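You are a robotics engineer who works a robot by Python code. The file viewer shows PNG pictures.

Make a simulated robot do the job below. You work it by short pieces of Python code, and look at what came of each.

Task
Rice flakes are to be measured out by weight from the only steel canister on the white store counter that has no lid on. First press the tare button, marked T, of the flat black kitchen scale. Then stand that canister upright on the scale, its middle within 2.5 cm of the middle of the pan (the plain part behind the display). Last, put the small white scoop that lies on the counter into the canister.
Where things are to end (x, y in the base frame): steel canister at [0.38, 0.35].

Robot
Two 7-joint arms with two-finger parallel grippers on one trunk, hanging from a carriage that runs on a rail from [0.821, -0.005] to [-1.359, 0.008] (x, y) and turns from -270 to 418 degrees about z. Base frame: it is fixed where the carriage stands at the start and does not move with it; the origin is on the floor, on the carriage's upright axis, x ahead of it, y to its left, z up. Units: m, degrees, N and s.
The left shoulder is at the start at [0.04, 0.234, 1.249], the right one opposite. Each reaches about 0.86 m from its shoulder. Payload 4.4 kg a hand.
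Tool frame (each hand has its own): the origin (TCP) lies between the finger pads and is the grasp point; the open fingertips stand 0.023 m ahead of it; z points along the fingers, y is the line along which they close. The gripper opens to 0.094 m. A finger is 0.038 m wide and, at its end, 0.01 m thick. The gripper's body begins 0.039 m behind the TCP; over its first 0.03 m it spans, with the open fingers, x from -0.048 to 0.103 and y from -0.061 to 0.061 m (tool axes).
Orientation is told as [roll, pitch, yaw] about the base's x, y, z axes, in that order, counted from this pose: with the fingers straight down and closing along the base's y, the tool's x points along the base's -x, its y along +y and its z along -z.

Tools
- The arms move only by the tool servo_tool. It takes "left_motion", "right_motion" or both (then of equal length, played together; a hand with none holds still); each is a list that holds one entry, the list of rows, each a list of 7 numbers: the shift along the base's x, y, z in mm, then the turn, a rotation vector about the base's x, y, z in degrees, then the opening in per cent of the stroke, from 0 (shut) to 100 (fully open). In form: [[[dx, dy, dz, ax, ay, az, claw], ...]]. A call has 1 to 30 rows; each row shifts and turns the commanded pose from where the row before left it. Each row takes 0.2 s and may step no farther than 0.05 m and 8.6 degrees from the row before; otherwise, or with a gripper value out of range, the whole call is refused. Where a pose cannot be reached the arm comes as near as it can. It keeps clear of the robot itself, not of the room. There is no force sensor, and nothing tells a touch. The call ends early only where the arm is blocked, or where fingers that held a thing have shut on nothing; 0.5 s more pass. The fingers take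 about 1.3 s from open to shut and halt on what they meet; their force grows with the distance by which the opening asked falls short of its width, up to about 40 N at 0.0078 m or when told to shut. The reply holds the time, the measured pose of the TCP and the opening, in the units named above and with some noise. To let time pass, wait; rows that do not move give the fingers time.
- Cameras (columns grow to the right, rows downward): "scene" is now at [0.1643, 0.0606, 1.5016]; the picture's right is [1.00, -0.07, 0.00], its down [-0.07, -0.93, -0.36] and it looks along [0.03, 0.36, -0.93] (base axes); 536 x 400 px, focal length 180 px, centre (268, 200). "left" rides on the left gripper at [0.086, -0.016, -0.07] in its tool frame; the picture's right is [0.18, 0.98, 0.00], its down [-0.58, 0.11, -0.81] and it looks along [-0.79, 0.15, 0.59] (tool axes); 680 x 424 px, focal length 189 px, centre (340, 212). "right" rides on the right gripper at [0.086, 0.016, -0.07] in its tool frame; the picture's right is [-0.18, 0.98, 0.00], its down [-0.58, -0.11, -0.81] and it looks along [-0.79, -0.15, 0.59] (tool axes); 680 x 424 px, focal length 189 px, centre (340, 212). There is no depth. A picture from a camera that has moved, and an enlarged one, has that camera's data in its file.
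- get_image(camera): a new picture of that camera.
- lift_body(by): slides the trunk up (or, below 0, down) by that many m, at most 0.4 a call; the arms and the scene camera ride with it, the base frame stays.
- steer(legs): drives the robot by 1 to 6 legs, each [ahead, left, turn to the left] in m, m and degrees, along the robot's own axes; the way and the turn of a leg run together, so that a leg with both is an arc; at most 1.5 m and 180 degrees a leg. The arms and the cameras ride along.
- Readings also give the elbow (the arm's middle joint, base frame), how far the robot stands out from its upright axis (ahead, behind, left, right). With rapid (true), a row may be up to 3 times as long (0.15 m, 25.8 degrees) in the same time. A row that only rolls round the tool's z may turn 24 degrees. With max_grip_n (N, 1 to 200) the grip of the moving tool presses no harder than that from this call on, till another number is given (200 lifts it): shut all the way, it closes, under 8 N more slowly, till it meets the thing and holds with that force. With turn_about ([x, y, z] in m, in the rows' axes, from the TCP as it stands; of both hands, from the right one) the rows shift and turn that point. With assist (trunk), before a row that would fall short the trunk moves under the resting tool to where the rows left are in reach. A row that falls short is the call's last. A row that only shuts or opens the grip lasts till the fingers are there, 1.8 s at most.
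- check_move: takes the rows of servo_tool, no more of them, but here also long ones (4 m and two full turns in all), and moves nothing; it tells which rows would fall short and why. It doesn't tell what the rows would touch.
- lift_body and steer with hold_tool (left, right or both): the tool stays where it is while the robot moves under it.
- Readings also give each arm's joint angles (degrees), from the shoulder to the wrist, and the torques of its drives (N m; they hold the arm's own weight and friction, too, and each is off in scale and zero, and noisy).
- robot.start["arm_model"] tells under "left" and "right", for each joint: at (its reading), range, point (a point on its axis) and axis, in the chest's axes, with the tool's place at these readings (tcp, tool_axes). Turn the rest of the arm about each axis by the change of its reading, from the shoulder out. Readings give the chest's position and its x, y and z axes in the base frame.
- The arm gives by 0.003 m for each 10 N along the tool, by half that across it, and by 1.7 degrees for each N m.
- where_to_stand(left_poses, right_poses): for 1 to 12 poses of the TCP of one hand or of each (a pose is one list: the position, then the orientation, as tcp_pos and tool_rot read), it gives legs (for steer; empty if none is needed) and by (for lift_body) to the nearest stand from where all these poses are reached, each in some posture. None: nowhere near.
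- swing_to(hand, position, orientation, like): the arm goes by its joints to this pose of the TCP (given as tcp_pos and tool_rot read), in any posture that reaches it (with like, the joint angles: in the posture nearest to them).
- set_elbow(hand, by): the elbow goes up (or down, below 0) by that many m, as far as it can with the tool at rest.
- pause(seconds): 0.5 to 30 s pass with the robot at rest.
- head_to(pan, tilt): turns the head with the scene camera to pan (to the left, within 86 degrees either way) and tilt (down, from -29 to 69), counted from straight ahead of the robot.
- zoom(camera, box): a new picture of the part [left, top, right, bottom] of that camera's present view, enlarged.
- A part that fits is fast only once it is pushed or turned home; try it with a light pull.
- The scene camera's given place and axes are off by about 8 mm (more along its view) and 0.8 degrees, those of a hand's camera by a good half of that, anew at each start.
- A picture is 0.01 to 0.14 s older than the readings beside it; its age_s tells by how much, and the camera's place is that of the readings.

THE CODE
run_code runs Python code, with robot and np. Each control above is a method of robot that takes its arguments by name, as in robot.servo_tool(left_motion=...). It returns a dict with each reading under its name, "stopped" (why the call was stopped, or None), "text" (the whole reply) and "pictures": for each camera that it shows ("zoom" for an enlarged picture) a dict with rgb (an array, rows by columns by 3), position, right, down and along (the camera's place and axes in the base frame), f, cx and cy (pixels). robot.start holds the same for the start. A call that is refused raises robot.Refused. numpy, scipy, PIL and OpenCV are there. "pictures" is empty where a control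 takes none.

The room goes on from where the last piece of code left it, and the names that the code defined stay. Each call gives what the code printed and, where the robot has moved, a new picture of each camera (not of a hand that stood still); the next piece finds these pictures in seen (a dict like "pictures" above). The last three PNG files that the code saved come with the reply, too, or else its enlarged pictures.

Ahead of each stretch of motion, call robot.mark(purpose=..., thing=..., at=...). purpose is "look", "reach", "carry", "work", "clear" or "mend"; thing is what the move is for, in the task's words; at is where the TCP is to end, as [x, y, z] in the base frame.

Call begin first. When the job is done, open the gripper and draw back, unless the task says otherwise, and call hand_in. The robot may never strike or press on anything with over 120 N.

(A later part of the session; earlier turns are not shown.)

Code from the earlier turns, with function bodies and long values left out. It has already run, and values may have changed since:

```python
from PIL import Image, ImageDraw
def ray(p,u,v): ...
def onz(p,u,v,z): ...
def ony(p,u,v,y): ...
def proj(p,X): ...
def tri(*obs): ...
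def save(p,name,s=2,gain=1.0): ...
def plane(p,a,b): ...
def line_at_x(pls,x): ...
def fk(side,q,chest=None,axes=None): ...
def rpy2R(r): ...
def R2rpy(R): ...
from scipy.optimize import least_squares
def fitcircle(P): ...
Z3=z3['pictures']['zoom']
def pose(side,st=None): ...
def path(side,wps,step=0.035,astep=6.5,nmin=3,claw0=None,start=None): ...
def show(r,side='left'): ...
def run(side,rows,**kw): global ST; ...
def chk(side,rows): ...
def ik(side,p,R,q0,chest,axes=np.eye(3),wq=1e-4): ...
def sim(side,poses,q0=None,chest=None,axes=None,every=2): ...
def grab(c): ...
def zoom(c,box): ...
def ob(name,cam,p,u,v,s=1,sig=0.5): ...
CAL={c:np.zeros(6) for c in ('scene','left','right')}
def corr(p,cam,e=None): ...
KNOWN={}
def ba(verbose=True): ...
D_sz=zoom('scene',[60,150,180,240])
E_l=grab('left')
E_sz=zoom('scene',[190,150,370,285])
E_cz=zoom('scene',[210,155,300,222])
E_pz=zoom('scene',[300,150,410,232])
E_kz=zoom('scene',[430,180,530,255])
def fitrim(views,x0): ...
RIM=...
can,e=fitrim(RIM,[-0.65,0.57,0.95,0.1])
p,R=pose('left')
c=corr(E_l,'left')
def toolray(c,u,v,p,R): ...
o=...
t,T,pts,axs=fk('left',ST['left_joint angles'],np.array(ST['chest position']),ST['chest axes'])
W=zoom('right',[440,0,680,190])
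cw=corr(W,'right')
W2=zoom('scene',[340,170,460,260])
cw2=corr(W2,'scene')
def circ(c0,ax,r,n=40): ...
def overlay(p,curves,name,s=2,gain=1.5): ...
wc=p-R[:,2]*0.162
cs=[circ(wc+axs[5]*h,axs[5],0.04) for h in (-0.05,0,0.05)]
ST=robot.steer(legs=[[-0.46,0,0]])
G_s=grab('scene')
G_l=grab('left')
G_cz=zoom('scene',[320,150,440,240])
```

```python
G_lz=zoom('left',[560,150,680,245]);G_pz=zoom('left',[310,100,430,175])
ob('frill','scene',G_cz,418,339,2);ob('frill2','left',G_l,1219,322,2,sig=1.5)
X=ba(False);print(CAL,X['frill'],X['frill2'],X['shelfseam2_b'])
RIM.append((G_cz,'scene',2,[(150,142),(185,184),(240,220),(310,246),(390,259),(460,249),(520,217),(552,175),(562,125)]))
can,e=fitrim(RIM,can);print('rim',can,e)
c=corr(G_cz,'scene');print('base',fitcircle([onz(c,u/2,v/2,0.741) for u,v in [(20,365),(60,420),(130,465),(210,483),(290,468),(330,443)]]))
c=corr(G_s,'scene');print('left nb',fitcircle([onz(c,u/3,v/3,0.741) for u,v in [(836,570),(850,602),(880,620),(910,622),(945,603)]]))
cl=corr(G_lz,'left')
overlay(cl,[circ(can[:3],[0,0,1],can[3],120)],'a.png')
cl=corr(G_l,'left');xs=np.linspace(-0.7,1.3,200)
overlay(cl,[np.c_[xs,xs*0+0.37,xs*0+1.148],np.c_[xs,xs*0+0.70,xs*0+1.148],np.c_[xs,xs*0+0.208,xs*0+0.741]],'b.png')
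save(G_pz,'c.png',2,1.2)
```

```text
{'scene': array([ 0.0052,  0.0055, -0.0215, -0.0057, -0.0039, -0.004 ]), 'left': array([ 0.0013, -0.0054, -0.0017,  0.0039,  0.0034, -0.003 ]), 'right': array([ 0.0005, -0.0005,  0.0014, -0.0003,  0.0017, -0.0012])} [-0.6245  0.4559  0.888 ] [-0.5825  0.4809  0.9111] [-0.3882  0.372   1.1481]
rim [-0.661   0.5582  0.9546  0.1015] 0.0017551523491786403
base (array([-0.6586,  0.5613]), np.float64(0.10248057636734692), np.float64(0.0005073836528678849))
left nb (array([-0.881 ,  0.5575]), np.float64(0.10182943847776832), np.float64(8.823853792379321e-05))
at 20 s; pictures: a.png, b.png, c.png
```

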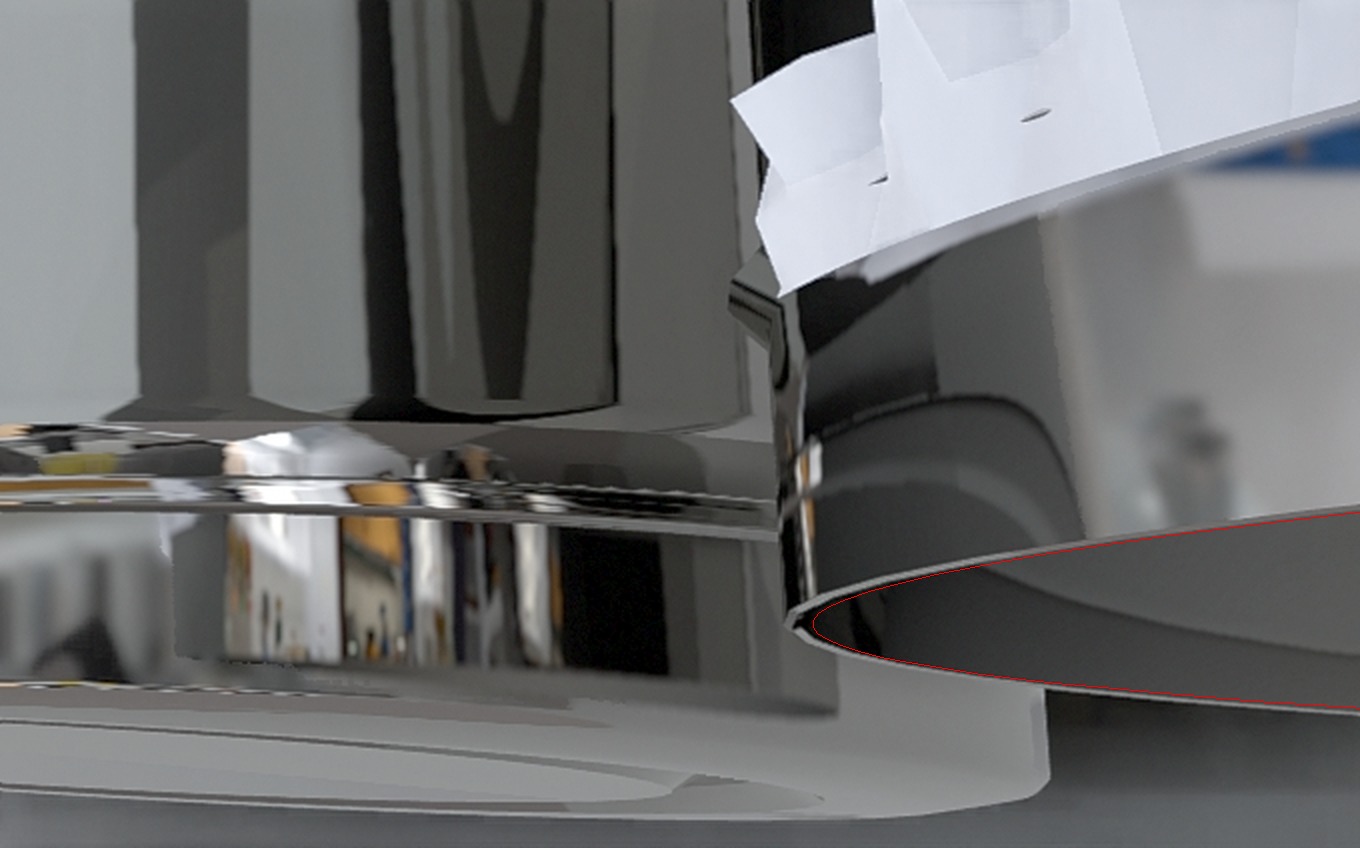

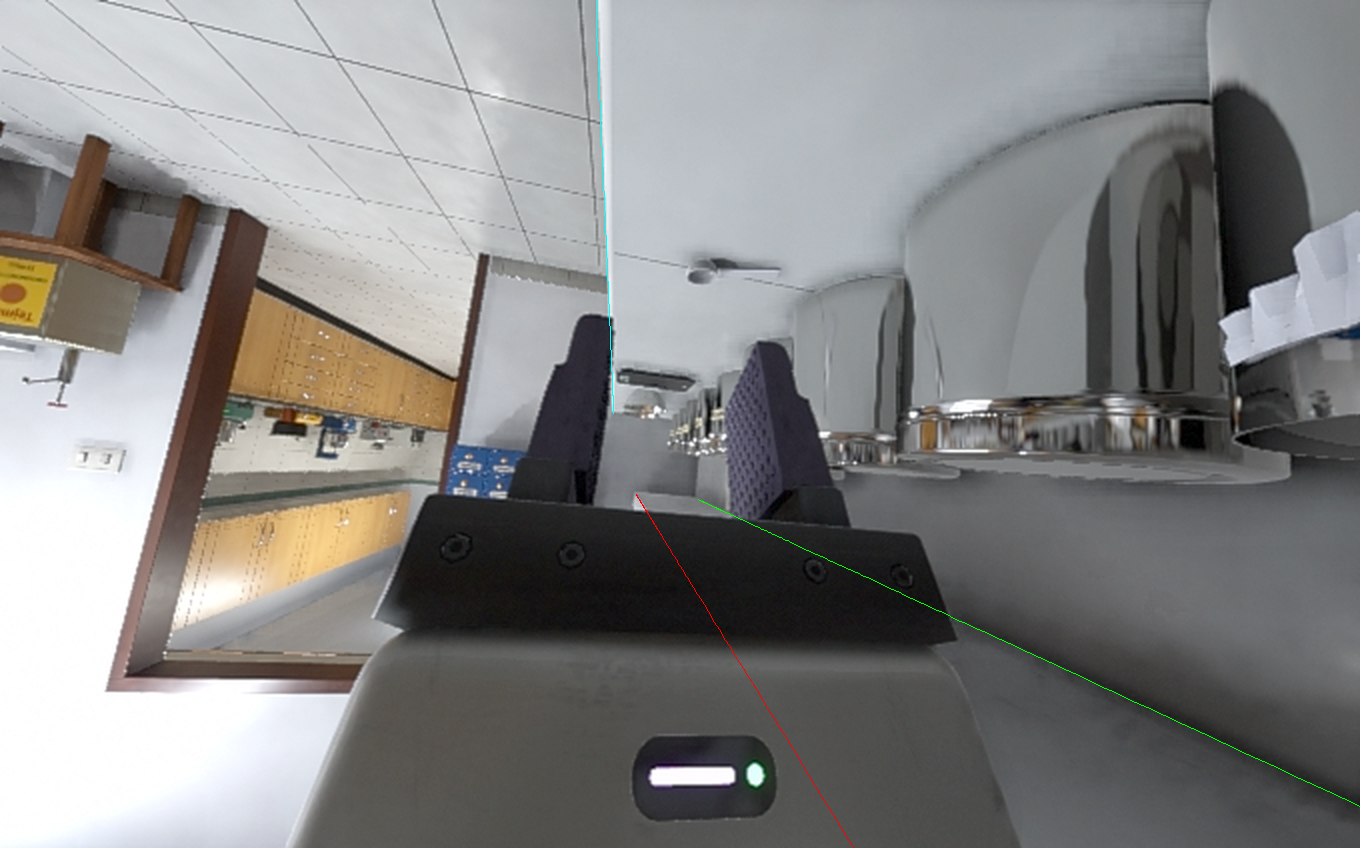

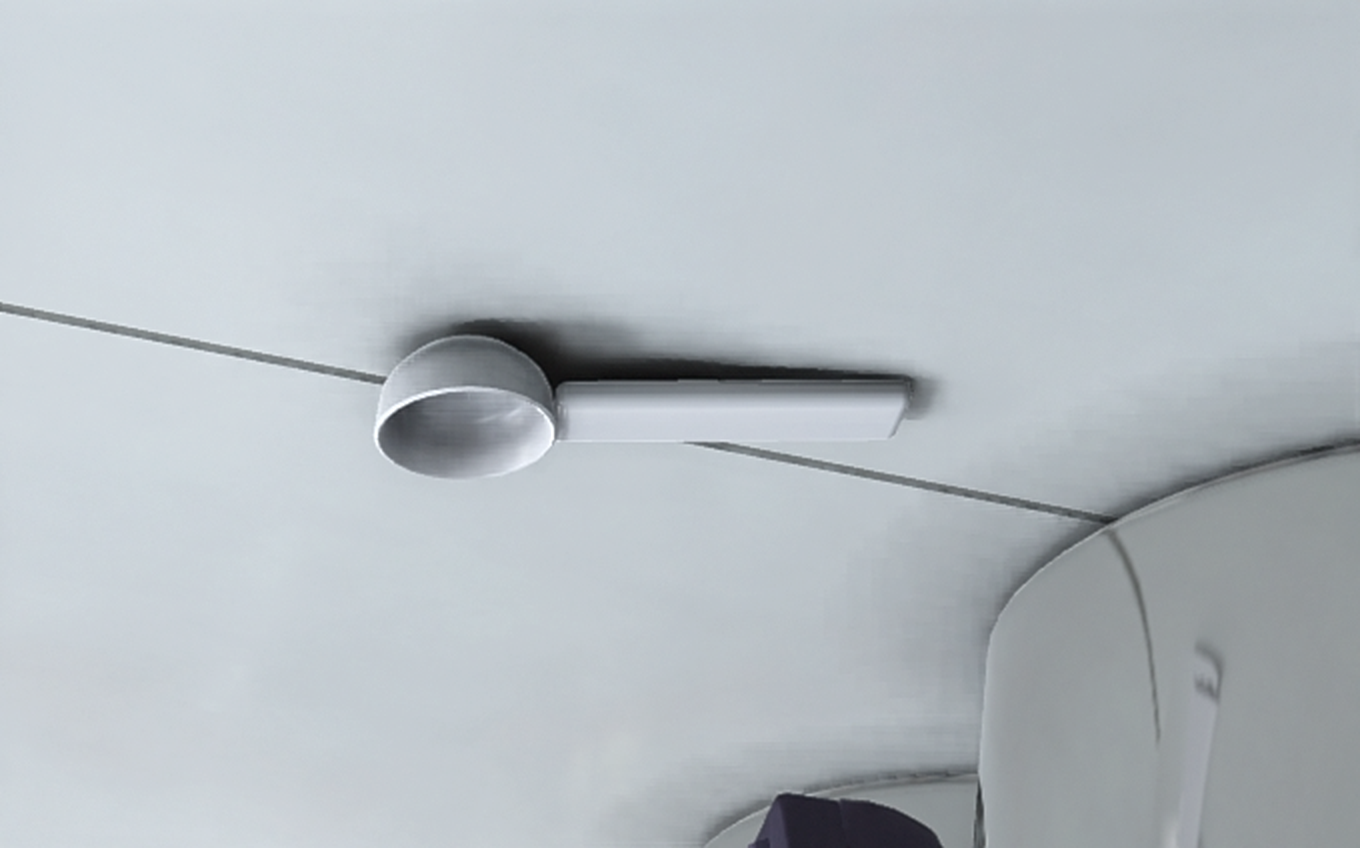

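```python
can=np.array([-0.660,0.5585,0.9546,0.1025])
def box(lo,hi,n=5):
    return np.array(np.meshgrid(*[np.linspace(a,b,n) for a,b in zip(lo,hi)])).reshape(3,-1).T
def handpts(w):
    h=w/2
    cr,cd,ca=np.array([.18,.98,0]),np.array([-.58,.11,-.81]),np.array([-.79,.15,.59])
    b=box([-.022,-.022,-.025],[.022,.022,0.002])
    return {'fin':np.r_[box([-.019,h,-.039],[.019,h+.014,.023]),box([-.019,-h-.014,-.039],[.019,-h,.023])],
      'body':np.r_[box([-.025,-.048,-.06],[.025,.048,-.039],15),box([-.028,-.05,-.11],[.028,.05,-.06],9),box([-.048,-.025,-.11],[-.028,.025,-.06])],
      'cam':np.array([.088,-.016,-.069])+b@np.array([cr,cd,ca])}
def d_shelf(P):
    a=0.37-P[:,1];b=np.maximum(1.148-P[:,2],0*P[:,2]-1)
    return np.where((a<0)&(b<0),np.maximum(a,b),np.hypot(np.maximum(a,0),np.maximum(b,0)))
def d_cyl(P,c,hollow=False):
    a=np.linalg.norm(P[:,:2]-c[:2],axis=1)-c[3];b=P[:,2]-c[2]
    if hollow:a=np.abs(a)-0.002
    return np.where((a<0)&(b<0),np.maximum(a,b),np.hypot(np.maximum(a,0),np.maximum(b,0)))
NB=[np.array([-0.881,0.556,0.96,0.108]),np.array([-0.443,0.588,0.96,0.108])]
def clear(poses,w,can,q0=None,chest=None,axes=None):
    q=np.array(ST['left_joint angles'] if q0 is None else q0);chest=np.array(ST['chest position'] if chest is None else chest);axes=ST['chest axes'] if axes is None else axes
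    for i,(p,R) in enumerate(poses):
        q,e=ik('left',p,R,q,chest,axes);_,_,pts,axs=fk('left',q,chest,axes)
        H={k:p+v@R.T for k,v in handpts(w).items()}
        Wp=np.concatenate([circ(pts[5]+axs[5]*h,axs[5],0.041) for h in (-.034,.034)])
        fa=pts[3]+np.linspace(0,0.9,20)[:,None]*(pts[5]-pts[3])
        allp=np.concatenate(list(H.values()))
        print(i,p.round(3),q.round(0),'e%.3f'%e,'shelf w %.3f fa %.3f h %.3f'%(d_shelf(Wp).min(),d_shelf(fa).min()-0.04,d_shelf(allp).min()),'can',{k:round(float(d_cyl(v,can,True).min()),3) for k,v in H.items()},'nb %.3f %.3f'%(min(d_cyl(allp,c).min() for c in NB),min(d_cyl(fa,c).min()-0.04 for c in NB+[can])),'elb',pts[3].round(2))
phi=22;tg=np.array([np.cos(np.radians(phi)),np.sin(np.radians(phi)),0]);nr=np.array([-tg[1],tg[0],0])
rimp=can[:3]-nr*can[3]
Rpre=rpy2R([0,-56,phi]);pre=rimp+tg*0.004+[0,0,0.038]
Rg=rpy2R([0,-35,phi]);gp=rimp+tg*0.008+[0,0,-0.013]
rows,ps=path('left',[([-0.602,0.355,0.993],rpy2R([0,-53,16]),45),(pre,Rpre,45)])
print(chk('left',rows));clear(ps,0.043,can)
rows2,ps2=path('left',[((pre+gp)/2,rpy2R([0,-48,phi]),45),(gp,Rg,45)],step=0.015,astep=5,start=ps[-1]);clear(ps2,0.043,can)
print(chk('left',rows+rows2))
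```

```text
every row is in reach
0 [-0.58   0.264  0.978] [ 39. -11.  18.  86. -13. -91. -16.] e0.000 shelf w 0.062 fa 0.082 h 0.082 can {'fin': 0.162, 'body': 0.151, 'cam': 0.189} nb 0.200 0.211 elb [-0.95  0.18  0.98]
1 [-0.581  0.269  0.98 ] [ 38. -11.  18.  88. -13. -90. -16.] e0.000 shelf w 0.060 fa 0.081 h 0.079 can {'fin': 0.158, 'body': 0.148, 'cam': 0.187} nb 0.196 0.209 elb [-0.95  0.18  0.98]
2 [-0.585  0.28   0.984] [ 37. -11.  19.  90. -14. -87. -15.] e0.000 shelf w 0.053 fa 0.077 h 0.073 can {'fin': 0.147, 'body': 0.139, 'cam': 0.18} nb 0.187 0.203 elb [-0.96  0.18  0.97]
3 [-0.59   0.298  0.988] [ 35. -11.  19.  94. -14. -83. -14.] e0.000 shelf w 0.044 fa 0.070 h 0.065 can {'fin': 0.129, 'body': 0.124, 'cam': 0.169} nb 0.173 0.193 elb [-0.97  0.18  0.96]
4 [-0.595  0.319  0.991] [ 33. -11.  21.  96. -13. -78. -13.] e0.000 shelf w 0.033 fa 0.063 h 0.058 can {'fin': 0.109, 'body': 0.108, 'cam': 0.155} nb 0.157 0.181 elb [-0.97  0.18  0.95]
5 [-0.599  0.341  0.993] [ 31. -10.  22.  98. -13. -73. -12.] e0.000 shelf w 0.026 fa 0.058 h 0.051 can {'fin': 0.086, 'body': 0.089, 'cam': 0.138} nb 0.142 0.166 elb [-0.98  0.19  0.95]
6 [-0.604  0.366  0.993] [ 30.  -9.  24.  99. -12. -70. -11.] e0.000 shelf w 0.024 fa 0.051 h 0.051 can {'fin': 0.062, 'body': 0.07, 'cam': 0.118} nb 0.126 0.150 elb [-0.99  0.2   0.94]
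7 [-0.608  0.394  0.993] [ 30.  -7.  26.  98. -10. -69. -12.] e0.000 shelf w 0.025 fa 0.041 h 0.052 can {'fin': 0.034, 'body': 0.05, 'cam': 0.094} nb 0.109 0.130 elb [-0.99  0.21  0.94]
8 [-0.613  0.426  0.993] [ 30.  -4.  28.  98.  -8. -68. -12.] e0.000 shelf w 0.019 fa 0.037 h 0.053 can {'fin': 0.01, 'body': 0.04, 'cam': 0.066} nb 0.093 0.108 elb [-0.99  0.23  0.94]
9 [-0.616  0.452  0.993] [ 30.  -2.  29.  97.  -7. -67. -13.] e0.000 shelf w 0.018 fa 0.038 h 0.054 can {'fin': 0.012, 'body': 0.039, 'cam': 0.043} nb 0.083 0.090 elb [-0.99  0.24  0.94]
10 [-0.618  0.465  0.993] [ 30.  -1.  30.  96.  -6. -66. -13.] e0.000 shelf w 0.018 fa 0.039 h 0.054 can {'fin': 0.021, 'body': 0.039, 'cam': 0.033} nb 0.079 0.082 elb [-0.99  0.25  0.94]
0 [-0.618  0.465  0.993] [ 31.  -2.  31.  96.  -6. -66. -14.] e0.000 shelf w 0.018 fa 0.039 h 0.054 can {'fin': 0.021, 'body': 0.039, 'cam': 0.033} nb 0.079 0.084 elb [-0.98  0.24  0.94]
1 [-0.618  0.465  0.988] [ 31.  -2.  32.  95.  -7. -67. -14.] e0.000 shelf w 0.019 fa 0.040 h 0.057 can {'fin': 0.019, 'body': 0.035, 'cam': 0.034} nb 0.077 0.084 elb [-0.98  0.25  0.94]
2 [-0.617  0.465  0.978] [ 32.  -2.  32.  94.  -7. -69. -14.] e0.000 shelf w 0.023 fa 0.043 h 0.064 can {'fin': 0.018, 'body': 0.028, 'cam': 0.035} nb 0.072 0.082 elb [-0.98  0.25  0.94]
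3 [-0.616  0.466  0.967] [ 33.  -1.  32.  92.  -8. -72. -14.] e0.000 shelf w 0.026 fa 0.045 h 0.072 can {'fin': 0.015, 'body': 0.02, 'cam': 0.036} nb 0.069 0.081 elb [-0.98  0.25  0.95]
4 [-0.615  0.466  0.957] [ 34.  -1.  32.  89. -10. -75. -13.] e0.000 shelf w 0.028 fa 0.046 h 0.078 can {'fin': 0.012, 'body': 0.014, 'cam': 0.038} nb 0.068 0.081 elb [-0.97  0.25  0.95]
5 [-0.615  0.466  0.949] [ 35.  -0.  32.  87. -11. -78. -13.] e0.000 shelf w 0.029 fa 0.046 h 0.084 can {'fin': 0.012, 'body': 0.008, 'cam': 0.038} nb 0.068 0.081 elb [-0.96  0.26  0.96]
6 [-0.614  0.466  0.944] [ 36.   0.  32.  85. -12. -80. -12.] e0.000 shelf w 0.029 fa 0.045 h 0.087 can {'fin': 0.012, 'body': 0.006, 'cam': 0.038} nb 0.068 0.081 elb [-0.96  0.26  0.96]
7 [-0.614  0.466  0.942] [ 36.   1.  32.  84. -12. -81. -12.] e0.000 shelf w 0.029 fa 0.045 h 0.089 can {'fin': 0.012, 'body': 0.005, 'cam': 0.037} nb 0.068 0.081 elb [-0.96  0.26  0.96]
every row is in reach
at 20 s; pictures: scene
```

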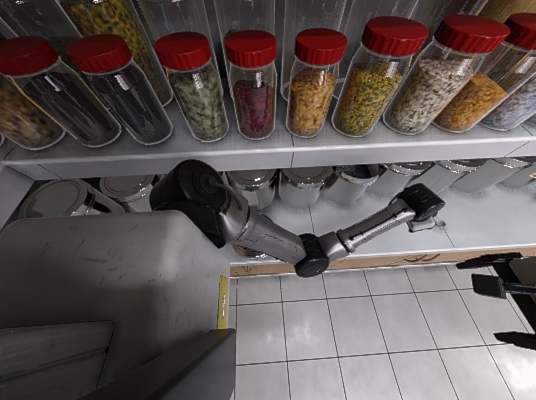

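```python
Rpre=rpy2R([0,-58,phi]);pre=rimp+tg*0.004+[0,0,0.040]
rows,ps=path('left',[([-0.602,0.355,0.997],rpy2R([0,-56,16]),45),(pre,Rpre,45)],step=0.03)
robot.mark(purpose='reach',thing='steel canister with no lid',at=gp.tolist())
run('left',rows);print(pre)
I_l=grab('left');I_s=zoom('scene',[310,150,430,240]);I_r=zoom('right',[460,0,680,300])
overlay(corr(I_l,'left'),[circ(can[:3],[0,0,1],can[3],120)],'a.png');overlay(corr(I_s,'scene'),[circ(can[:3],[0,0,1],can[3],120)],'b.png');save(I_r,'c.png',2,1.5)
rows2,ps2=path('left',[((pre+gp)/2,rpy2R([0,-48,phi]),45),(gp,Rg,45)],step=0.015,astep=5);clear(ps2,0.043,can)
```

```text
stopped None | t 22.6 | tcp [-0.6189, 0.4638, 0.9952] [0.3, -58.1, 21.6] w 0.0427
 q [29.7, -1.1, 30.1, 97.0, -5.1, -64.8, -13.1] tau [15.76, 3.62, -0.01, 9.59, 0.01, 1.27, -0.08] elbow [-0.9872, 0.2502, 0.9384] chest [-1.2403, 0.0074, 1.249] base [-1.2445, 0.0036, -0.3] out [0.658, 0.094, 0.499, 0.324]
[-0.6179  0.465   0.9946]
0 [-0.619  0.464  0.995] [ 30.  -1.  30.  97.  -5. -65. -13.] e0.000 shelf w 0.020 fa 0.042 h 0.054 can {'fin': 0.022, 'body': 0.04, 'cam': 0.032} nb 0.082 0.081 elb [-0.99  0.25  0.94]
1 [-0.618  0.464  0.991] [ 30.  -1.  30.  96.  -5. -66. -13.] e0.000 shelf w 0.021 fa 0.042 h 0.057 can {'fin': 0.02, 'body': 0.037, 'cam': 0.033} nb 0.079 0.081 elb [-0.99  0.25  0.94]
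2 [-0.617  0.465  0.981] [ 31.  -1.  30.  94.  -6. -68. -13.] e0.000 shelf w 0.023 fa 0.043 h 0.062 can {'fin': 0.018, 'body': 0.03, 'cam': 0.034} nb 0.074 0.080 elb [-0.98  0.25  0.94]
3 [-0.616  0.466  0.97 ] [ 32.  -0.  30.  92.  -8. -71. -12.] e0.000 shelf w 0.025 fa 0.044 h 0.069 can {'fin': 0.016, 'body': 0.022, 'cam': 0.036} nb 0.070 0.079 elb [-0.98  0.26  0.94]
4 [-0.615  0.466  0.96 ] [ 33.   0.  31.  90.  -9. -75. -12.] e0.000 shelf w 0.027 fa 0.045 h 0.076 can {'fin': 0.012, 'body': 0.016, 'cam': 0.038} nb 0.068 0.079 elb [-0.97  0.26  0.95]
5 [-0.615  0.466  0.951] [ 34.   1.  31.  87. -10. -78. -11.] e0.000 shelf w 0.028 fa 0.045 h 0.082 can {'fin': 0.012, 'body': 0.01, 'cam': 0.038} nb 0.068 0.079 elb [-0.97  0.26  0.95]
6 [-0.614  0.466  0.944] [ 35.   1.  31.  85. -11. -80. -11.] e0.000 shelf w 0.029 fa 0.045 h 0.087 can {'fin': 0.012, 'body': 0.006, 'cam': 0.038} nb 0.068 0.079 elb [-0.96  0.27  0.96]
7 [-0.614  0.466  0.942] [ 36.   2.  31.  84. -11. -81. -11.] e0.000 shelf w 0.029 fa 0.045 h 0.089 can {'fin': 0.012, 'body': 0.005, 'cam': 0.037} nb 0.068 0.079 elb [-0.96  0.27  0.96]
at 23 s; pictures: scene, left, a.png, b.png, c.png
```

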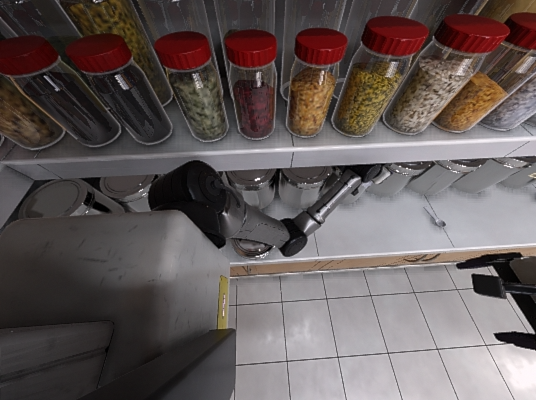

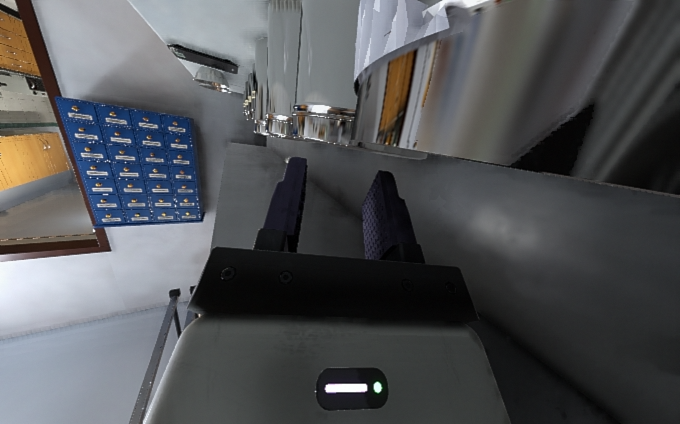

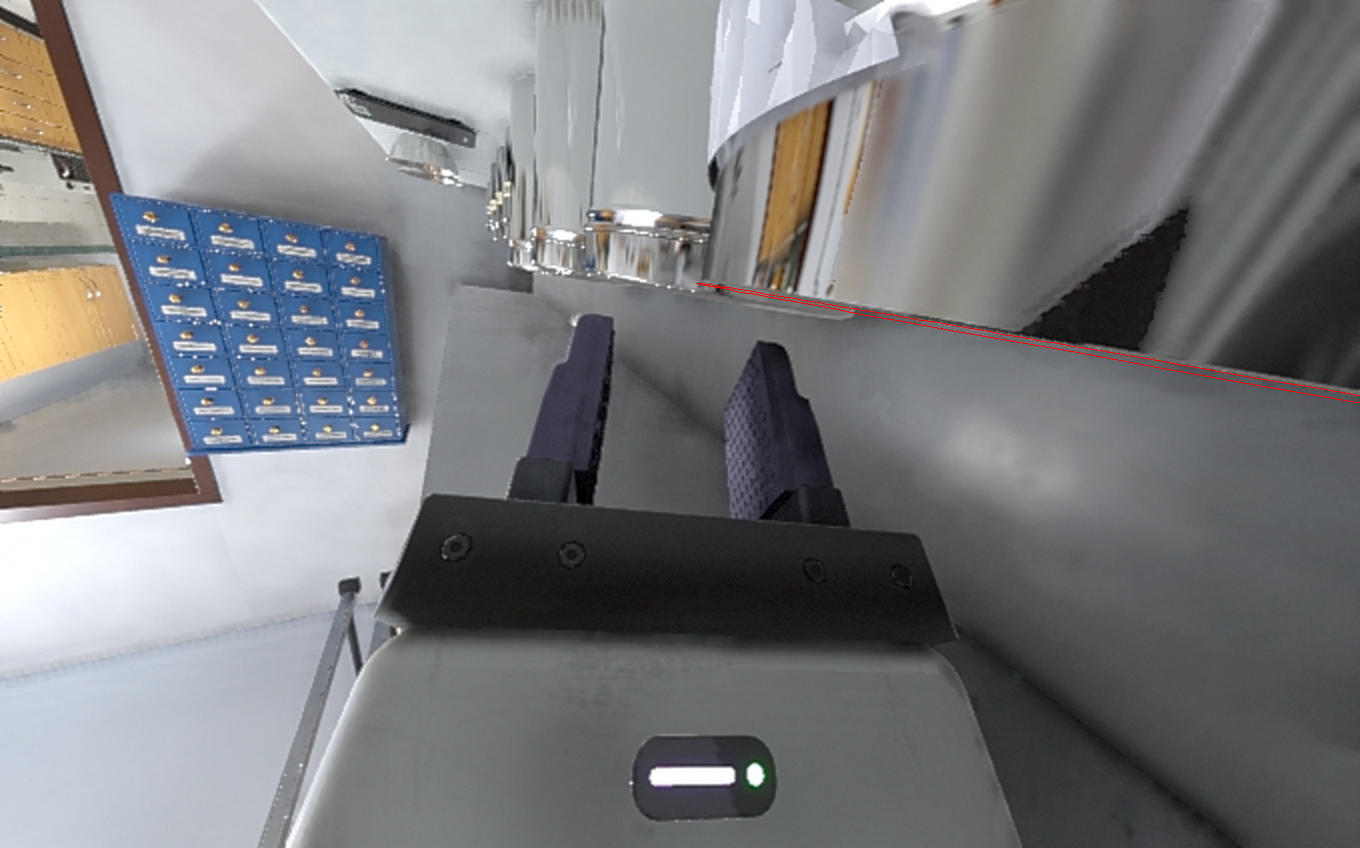

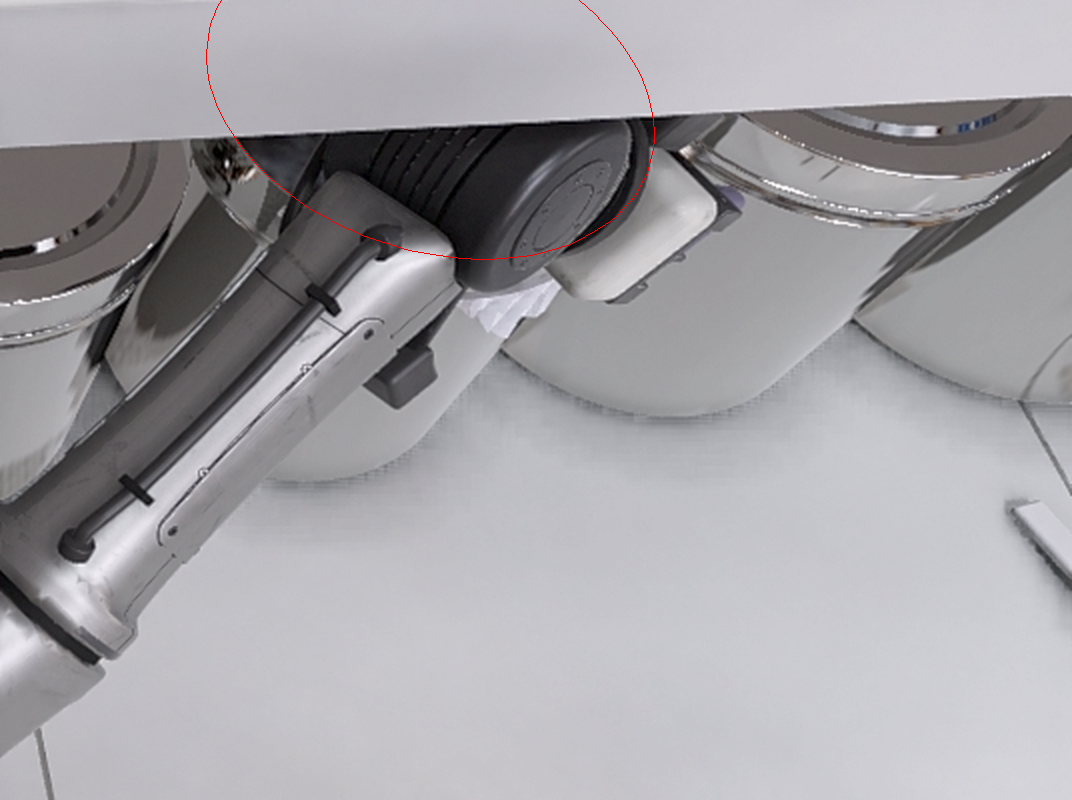

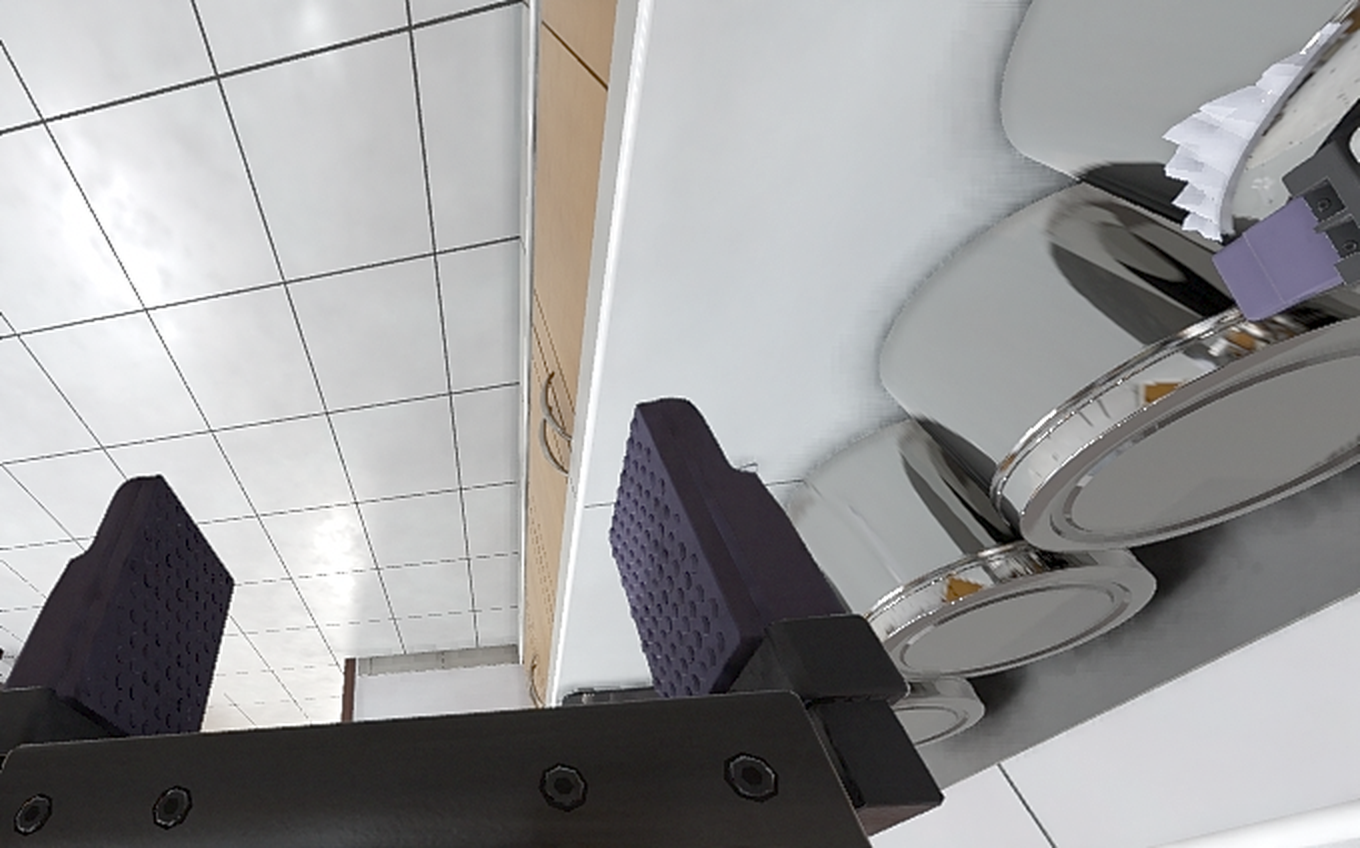

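```python
Rg=rpy2R([0,-30,phi]);gp=rimp+tg*0.007+nr*0.001+[0,0,-0.016]
rows2,ps2=path('left',[((pre+gp)/2,rpy2R([0,-47,phi]),42),(gp,Rg,36)],step=0.016,astep=6);clear(ps2[::2]+ps2[-1:],0.036,can)
run('left',rows2);print(gp)
J_l=grab('left');J_s=zoom('scene',[310,150,430,240]);J_r=zoom('right',[560,0,680,100])
overlay(corr(J_l,'left'),[circ(can[:3],[0,0,1],can[3],120)],'a.png');save(J_r,'c.png',2,1.5)
def tau(n=12,side='left'):
    out=[]
    for i in range(n):
        r=robot.get_image(camera='left')
        if side+'_joint torques' in r: out.append(r[side+'_joint torques'])
    return np.mean(out,0) if out else None
tau0=tau(2);print(tau0)
```

```text
0 [-0.619  0.464  0.995] [ 30.  -1.  30.  97.  -5. -65. -13.] e0.000 shelf w 0.020 fa 0.042 h 0.054 can {'fin': 0.019, 'body': 0.04, 'cam': 0.032} nb 0.083 0.081 elb [-0.99  0.25  0.94]
1 [-0.618  0.465  0.979] [ 31.  -1.  30.  94.  -7. -69. -13.] e0.000 shelf w 0.024 fa 0.044 h 0.064 can {'fin': 0.015, 'body': 0.028, 'cam': 0.035} nb 0.073 0.079 elb [-0.98  0.25  0.94]
2 [-0.616  0.466  0.956] [ 34.   1.  31.  89.  -9. -77. -12.] e0.000 shelf w 0.026 fa 0.043 h 0.078 can {'fin': 0.009, 'body': 0.014, 'cam': 0.039} nb 0.069 0.079 elb [-0.97  0.26  0.95]
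3 [-0.616  0.467  0.941] [ 37.   2.  30.  83. -11. -84. -11.] e0.000 shelf w 0.025 fa 0.041 h 0.088 can {'fin': 0.01, 'body': 0.006, 'cam': 0.037} nb 0.070 0.080 elb [-0.95  0.27  0.97]
4 [-0.615  0.467  0.939] [ 37.   3.  30.  82. -12. -86. -11.] e0.000 shelf w 0.025 fa 0.040 h 0.090 can {'fin': 0.01, 'body': 0.005, 'cam': 0.037} nb 0.070 0.080 elb [-0.95  0.27  0.97]
stopped None | t 24.3 | tcp [-0.6153, 0.4685, 0.9404] [0.2, -30.1, 21.8] w 0.0344
 q [37.3, 2.8, 30.1, 81.7, -11.7, -85.4, -10.7] tau [17.92, 4.96, 0.07, 8.9, 0.17, 0.99, -0.04] elbow [-0.9508, 0.2744, 0.9646] chest [-1.2403, 0.0076, 1.249] base [-1.2445, 0.0036, -0.3] out [0.659, 0.094, 0.508, 0.323]
[-0.6155  0.467   0.9386]
None
at 24 s; pictures: scene, left, a.png, c.png
```

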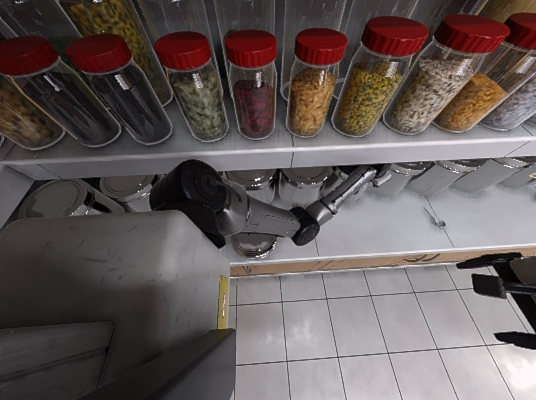

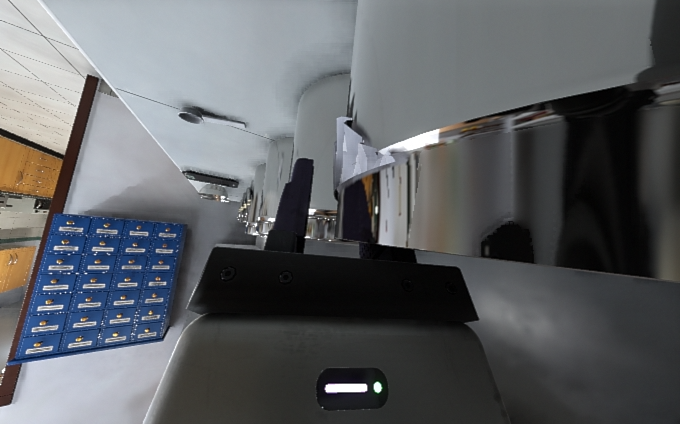

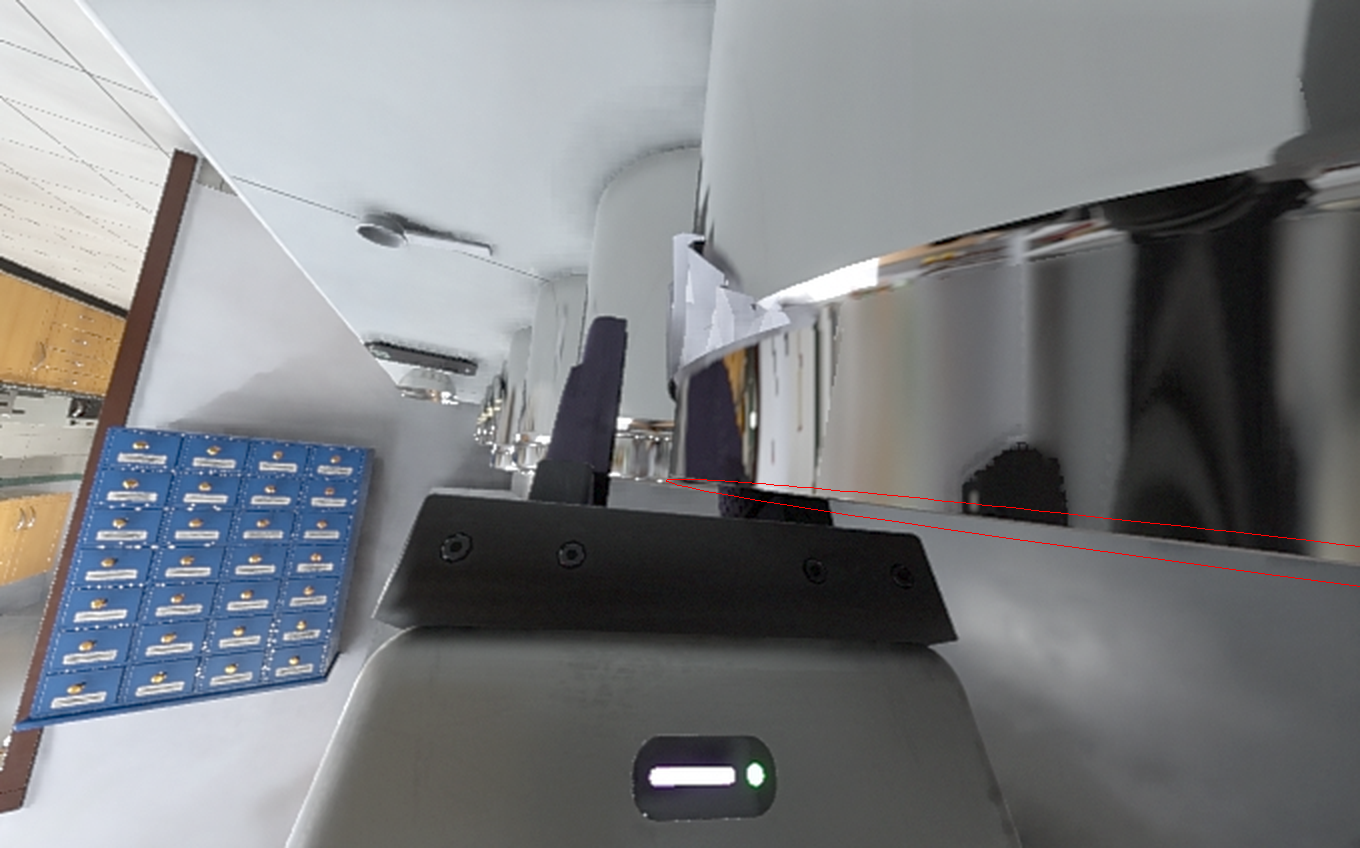

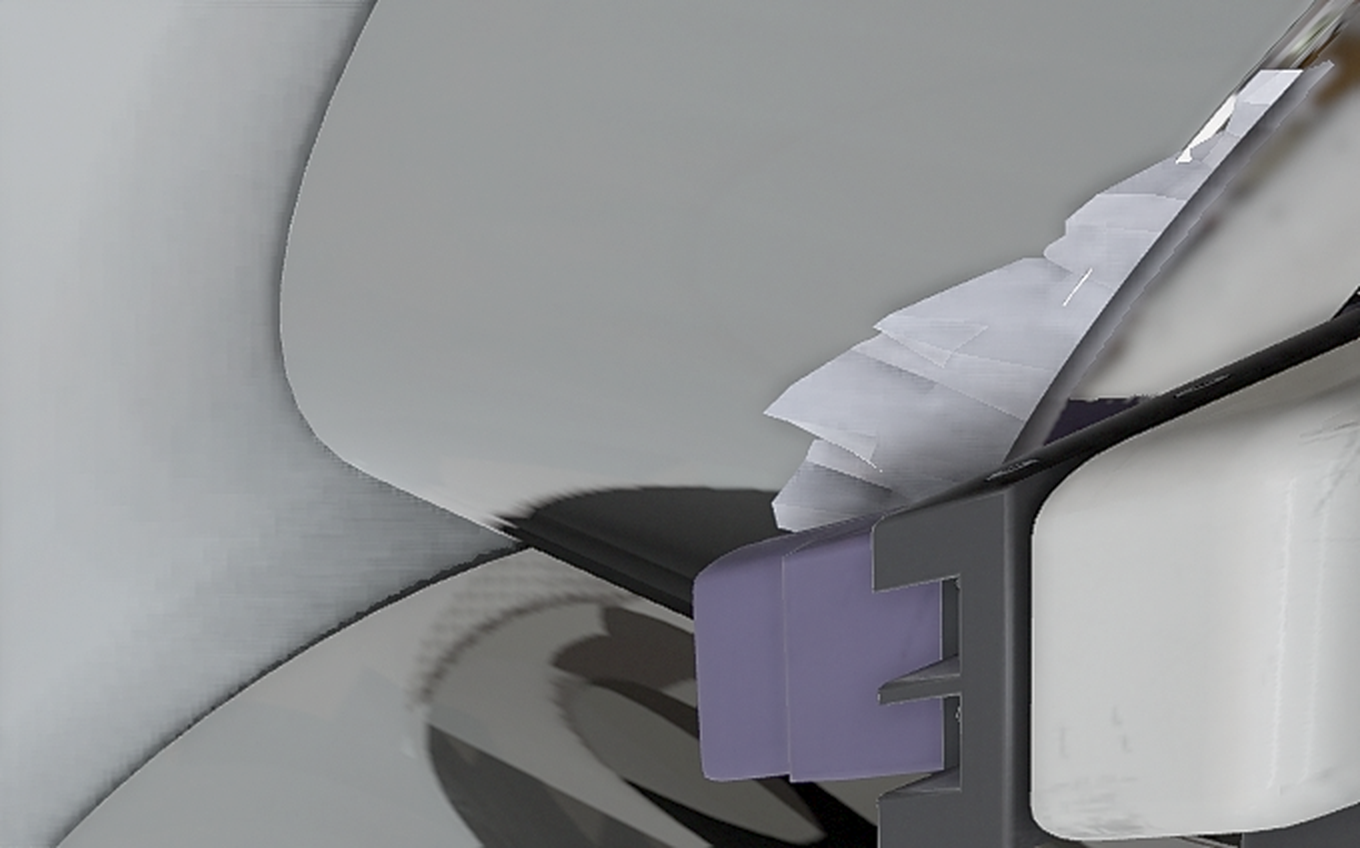

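```python
J_pz=zoom('left',[150,80,270,155])
run('left',[[0,0,-2,0,0,0,25],[0,0,0,0,0,0,0],[0,0,0,0,0,0,0]])
K_l=grab('left');K_r=zoom('right',[560,0,680,100]);pK,RK=pose('left')
robot.mark(purpose='carry',thing='steel canister with no lid',at=(pK+[0,0,0.012]).tolist())
run('left',[[0,0,3,0,0,0,0],[0,0,5,0,0,0,0],[0,0,4,0,0,0,0]])
L_l=grab('left');L_r=zoom('right',[560,0,680,100]);L_s=zoom('scene',[310,150,430,240])
save(K_l,'a.png',2,1.5);save(L_l,'b.png',2,1.5);save(L_r,'c.png',2,1.5)
```

```text
stopped None | t 25.6 | tcp [-0.6155, 0.4676, 0.9365] [-0.3, -29.9, 22.5] w 0.0069
 q [37.4, 2.8, 30.4, 81.4, -11.7, -85.5, -10.2] tau [17.79, 3.19, -0.61, 9.18, 0.35, 0.92, -0.28] elbow [-0.9495, 0.2748, 0.9684] chest [-1.2405, 0.0077, 1.249] base [-1.2445, 0.0036, -0.3] out [0.654, 0.094, 0.509, 0.323]
stopped None | t 26.6 | tcp [-0.6157, 0.4686, 0.9445] [-1.3, -29.7, 22.7] w 0.0069
 q [37.9, 2.9, 30.7, 81.8, -10.9, -86.5, -10.6] tau [26.74, 5.8, -3.18, 14.66, 0.26, 2.16, -0.14] elbow [-0.9487, 0.2749, 0.9751] chest [-1.2418, 0.007, 1.2495] base [-1.2445, 0.0036, -0.3] out [0.653, 0.094, 0.509, 0.324]
at 27 s; pictures: scene, left, a.png, b.png, c.png
```

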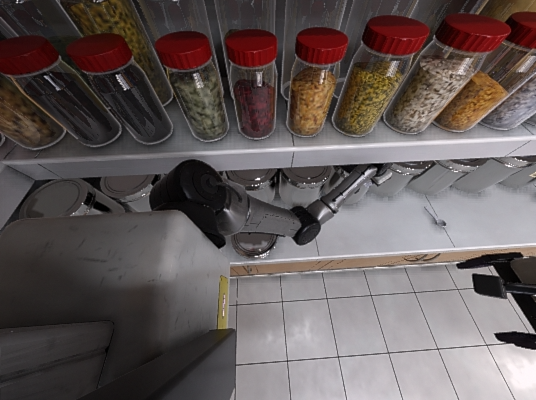

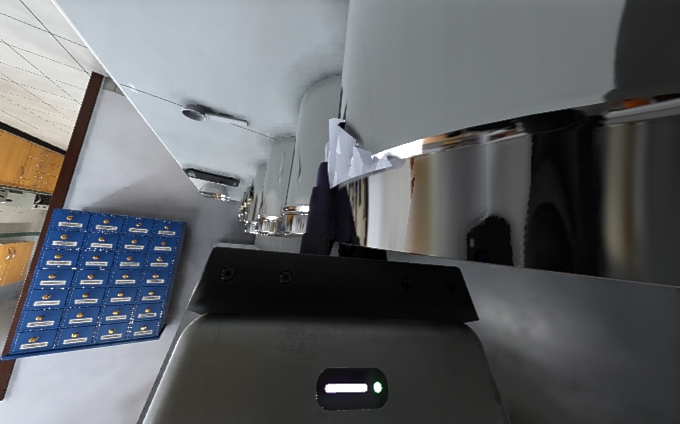

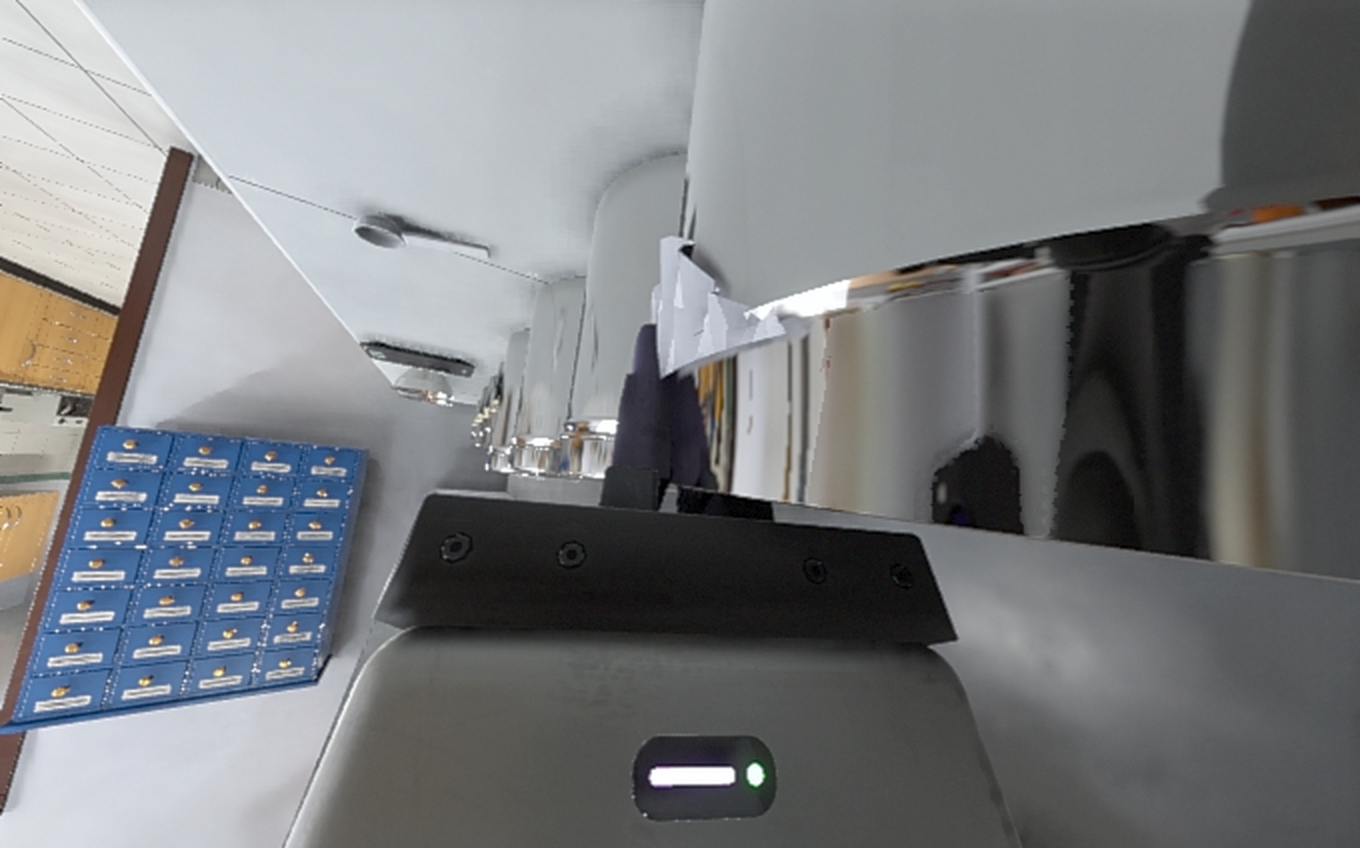

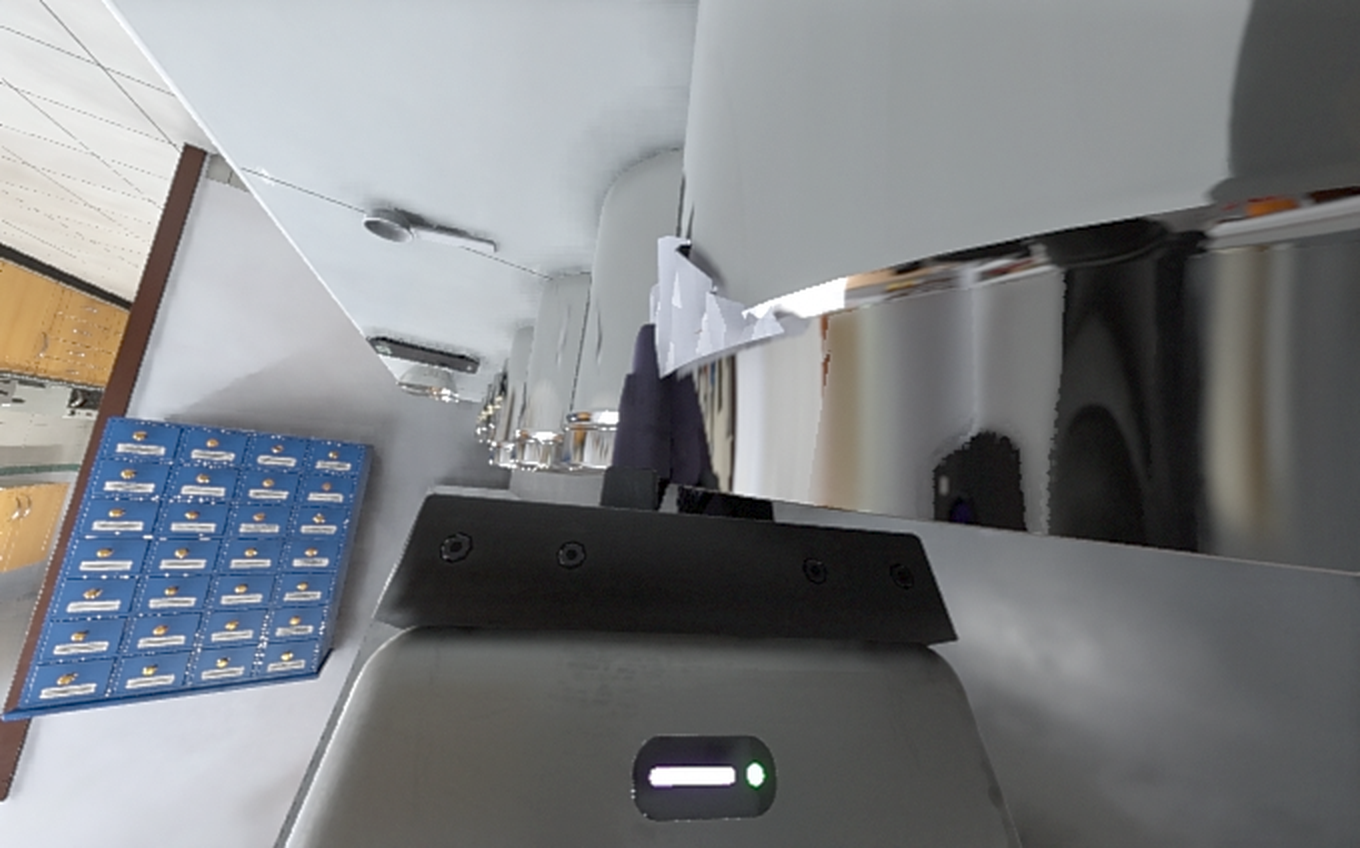

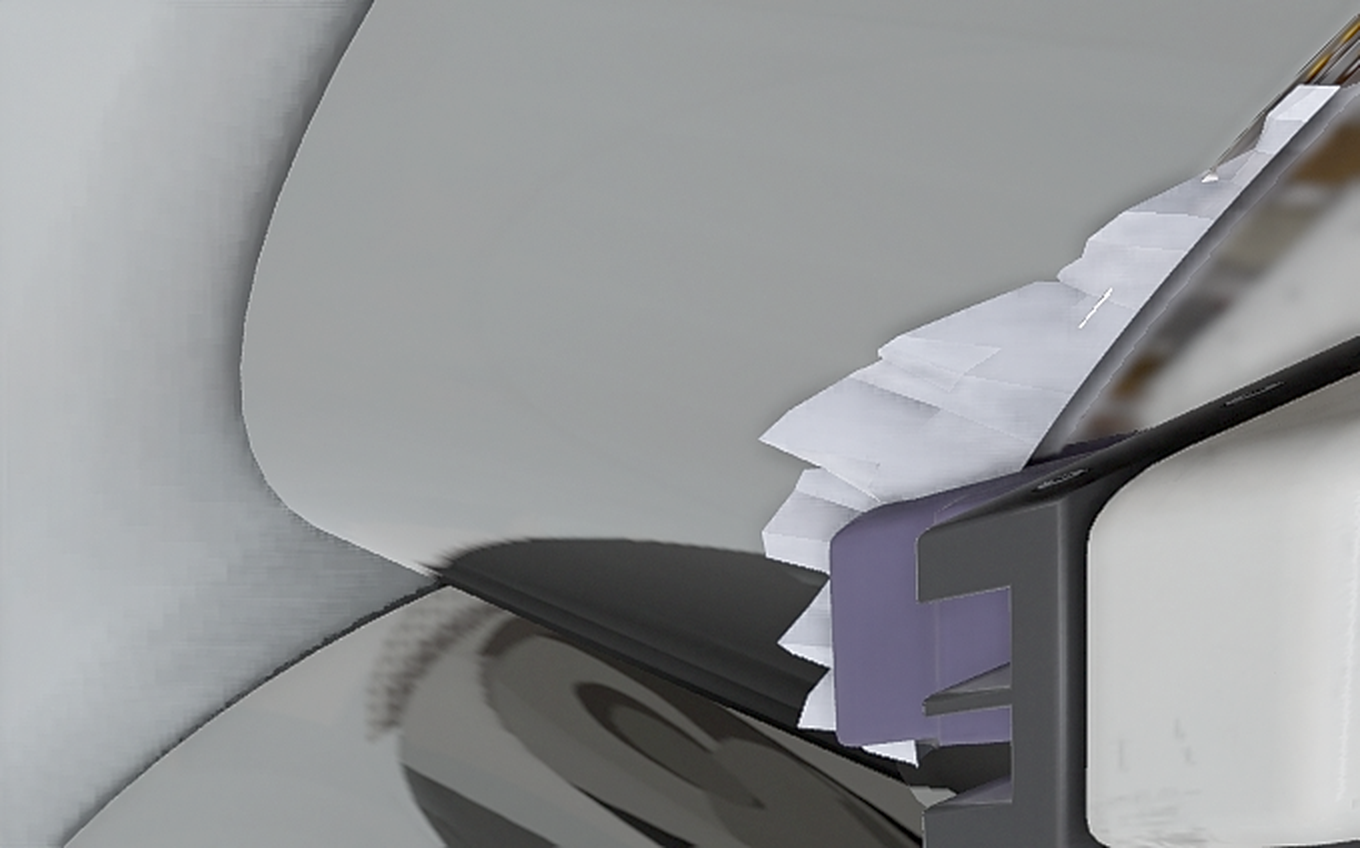

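```python
robot.mark(purpose='carry',thing='steel canister with no lid',at=[-0.614,0.41,0.95])
rv=tg*3.0
rows=[[0.5*b,-dy,dz,*(rv*a),0] for dy,dz,a,b in [(2,2,0.4,1),(6,2,0.4,1),(13,1,0.2,1),(18,0,0,1),(14,0,0,0),(6,0,0,0)]]
run('left',rows)
M_l=grab('left');M_r=zoom('right',[480,0,680,125]);M_s=zoom('scene',[310,150,430,240])
save(M_l,'a.png',2,1.5);save(M_s,'b.png',2,1.5);save(M_r,'c.png',2,1.5)
```

```text
stopped None | t 28.2 | tcp [-0.6148, 0.4061, 0.9525] [2.4, -29.9, 20.8] w 0.0102
 q [36.4, -2.4, 25.1, 87.0, -17.4, -88.7, -6.6] tau [27.72, 6.23, -3.22, 16.18, -1.08, 2.72, -0.73] elbow [-0.9545, 0.2374, 0.9624] chest [-1.242, 0.0066, 1.2496] base [-1.2446, 0.0036, -0.3] out [0.655, 0.094, 0.446, 0.324]
at 28 s; pictures: scene, left, a.png, b.png, c.png
```

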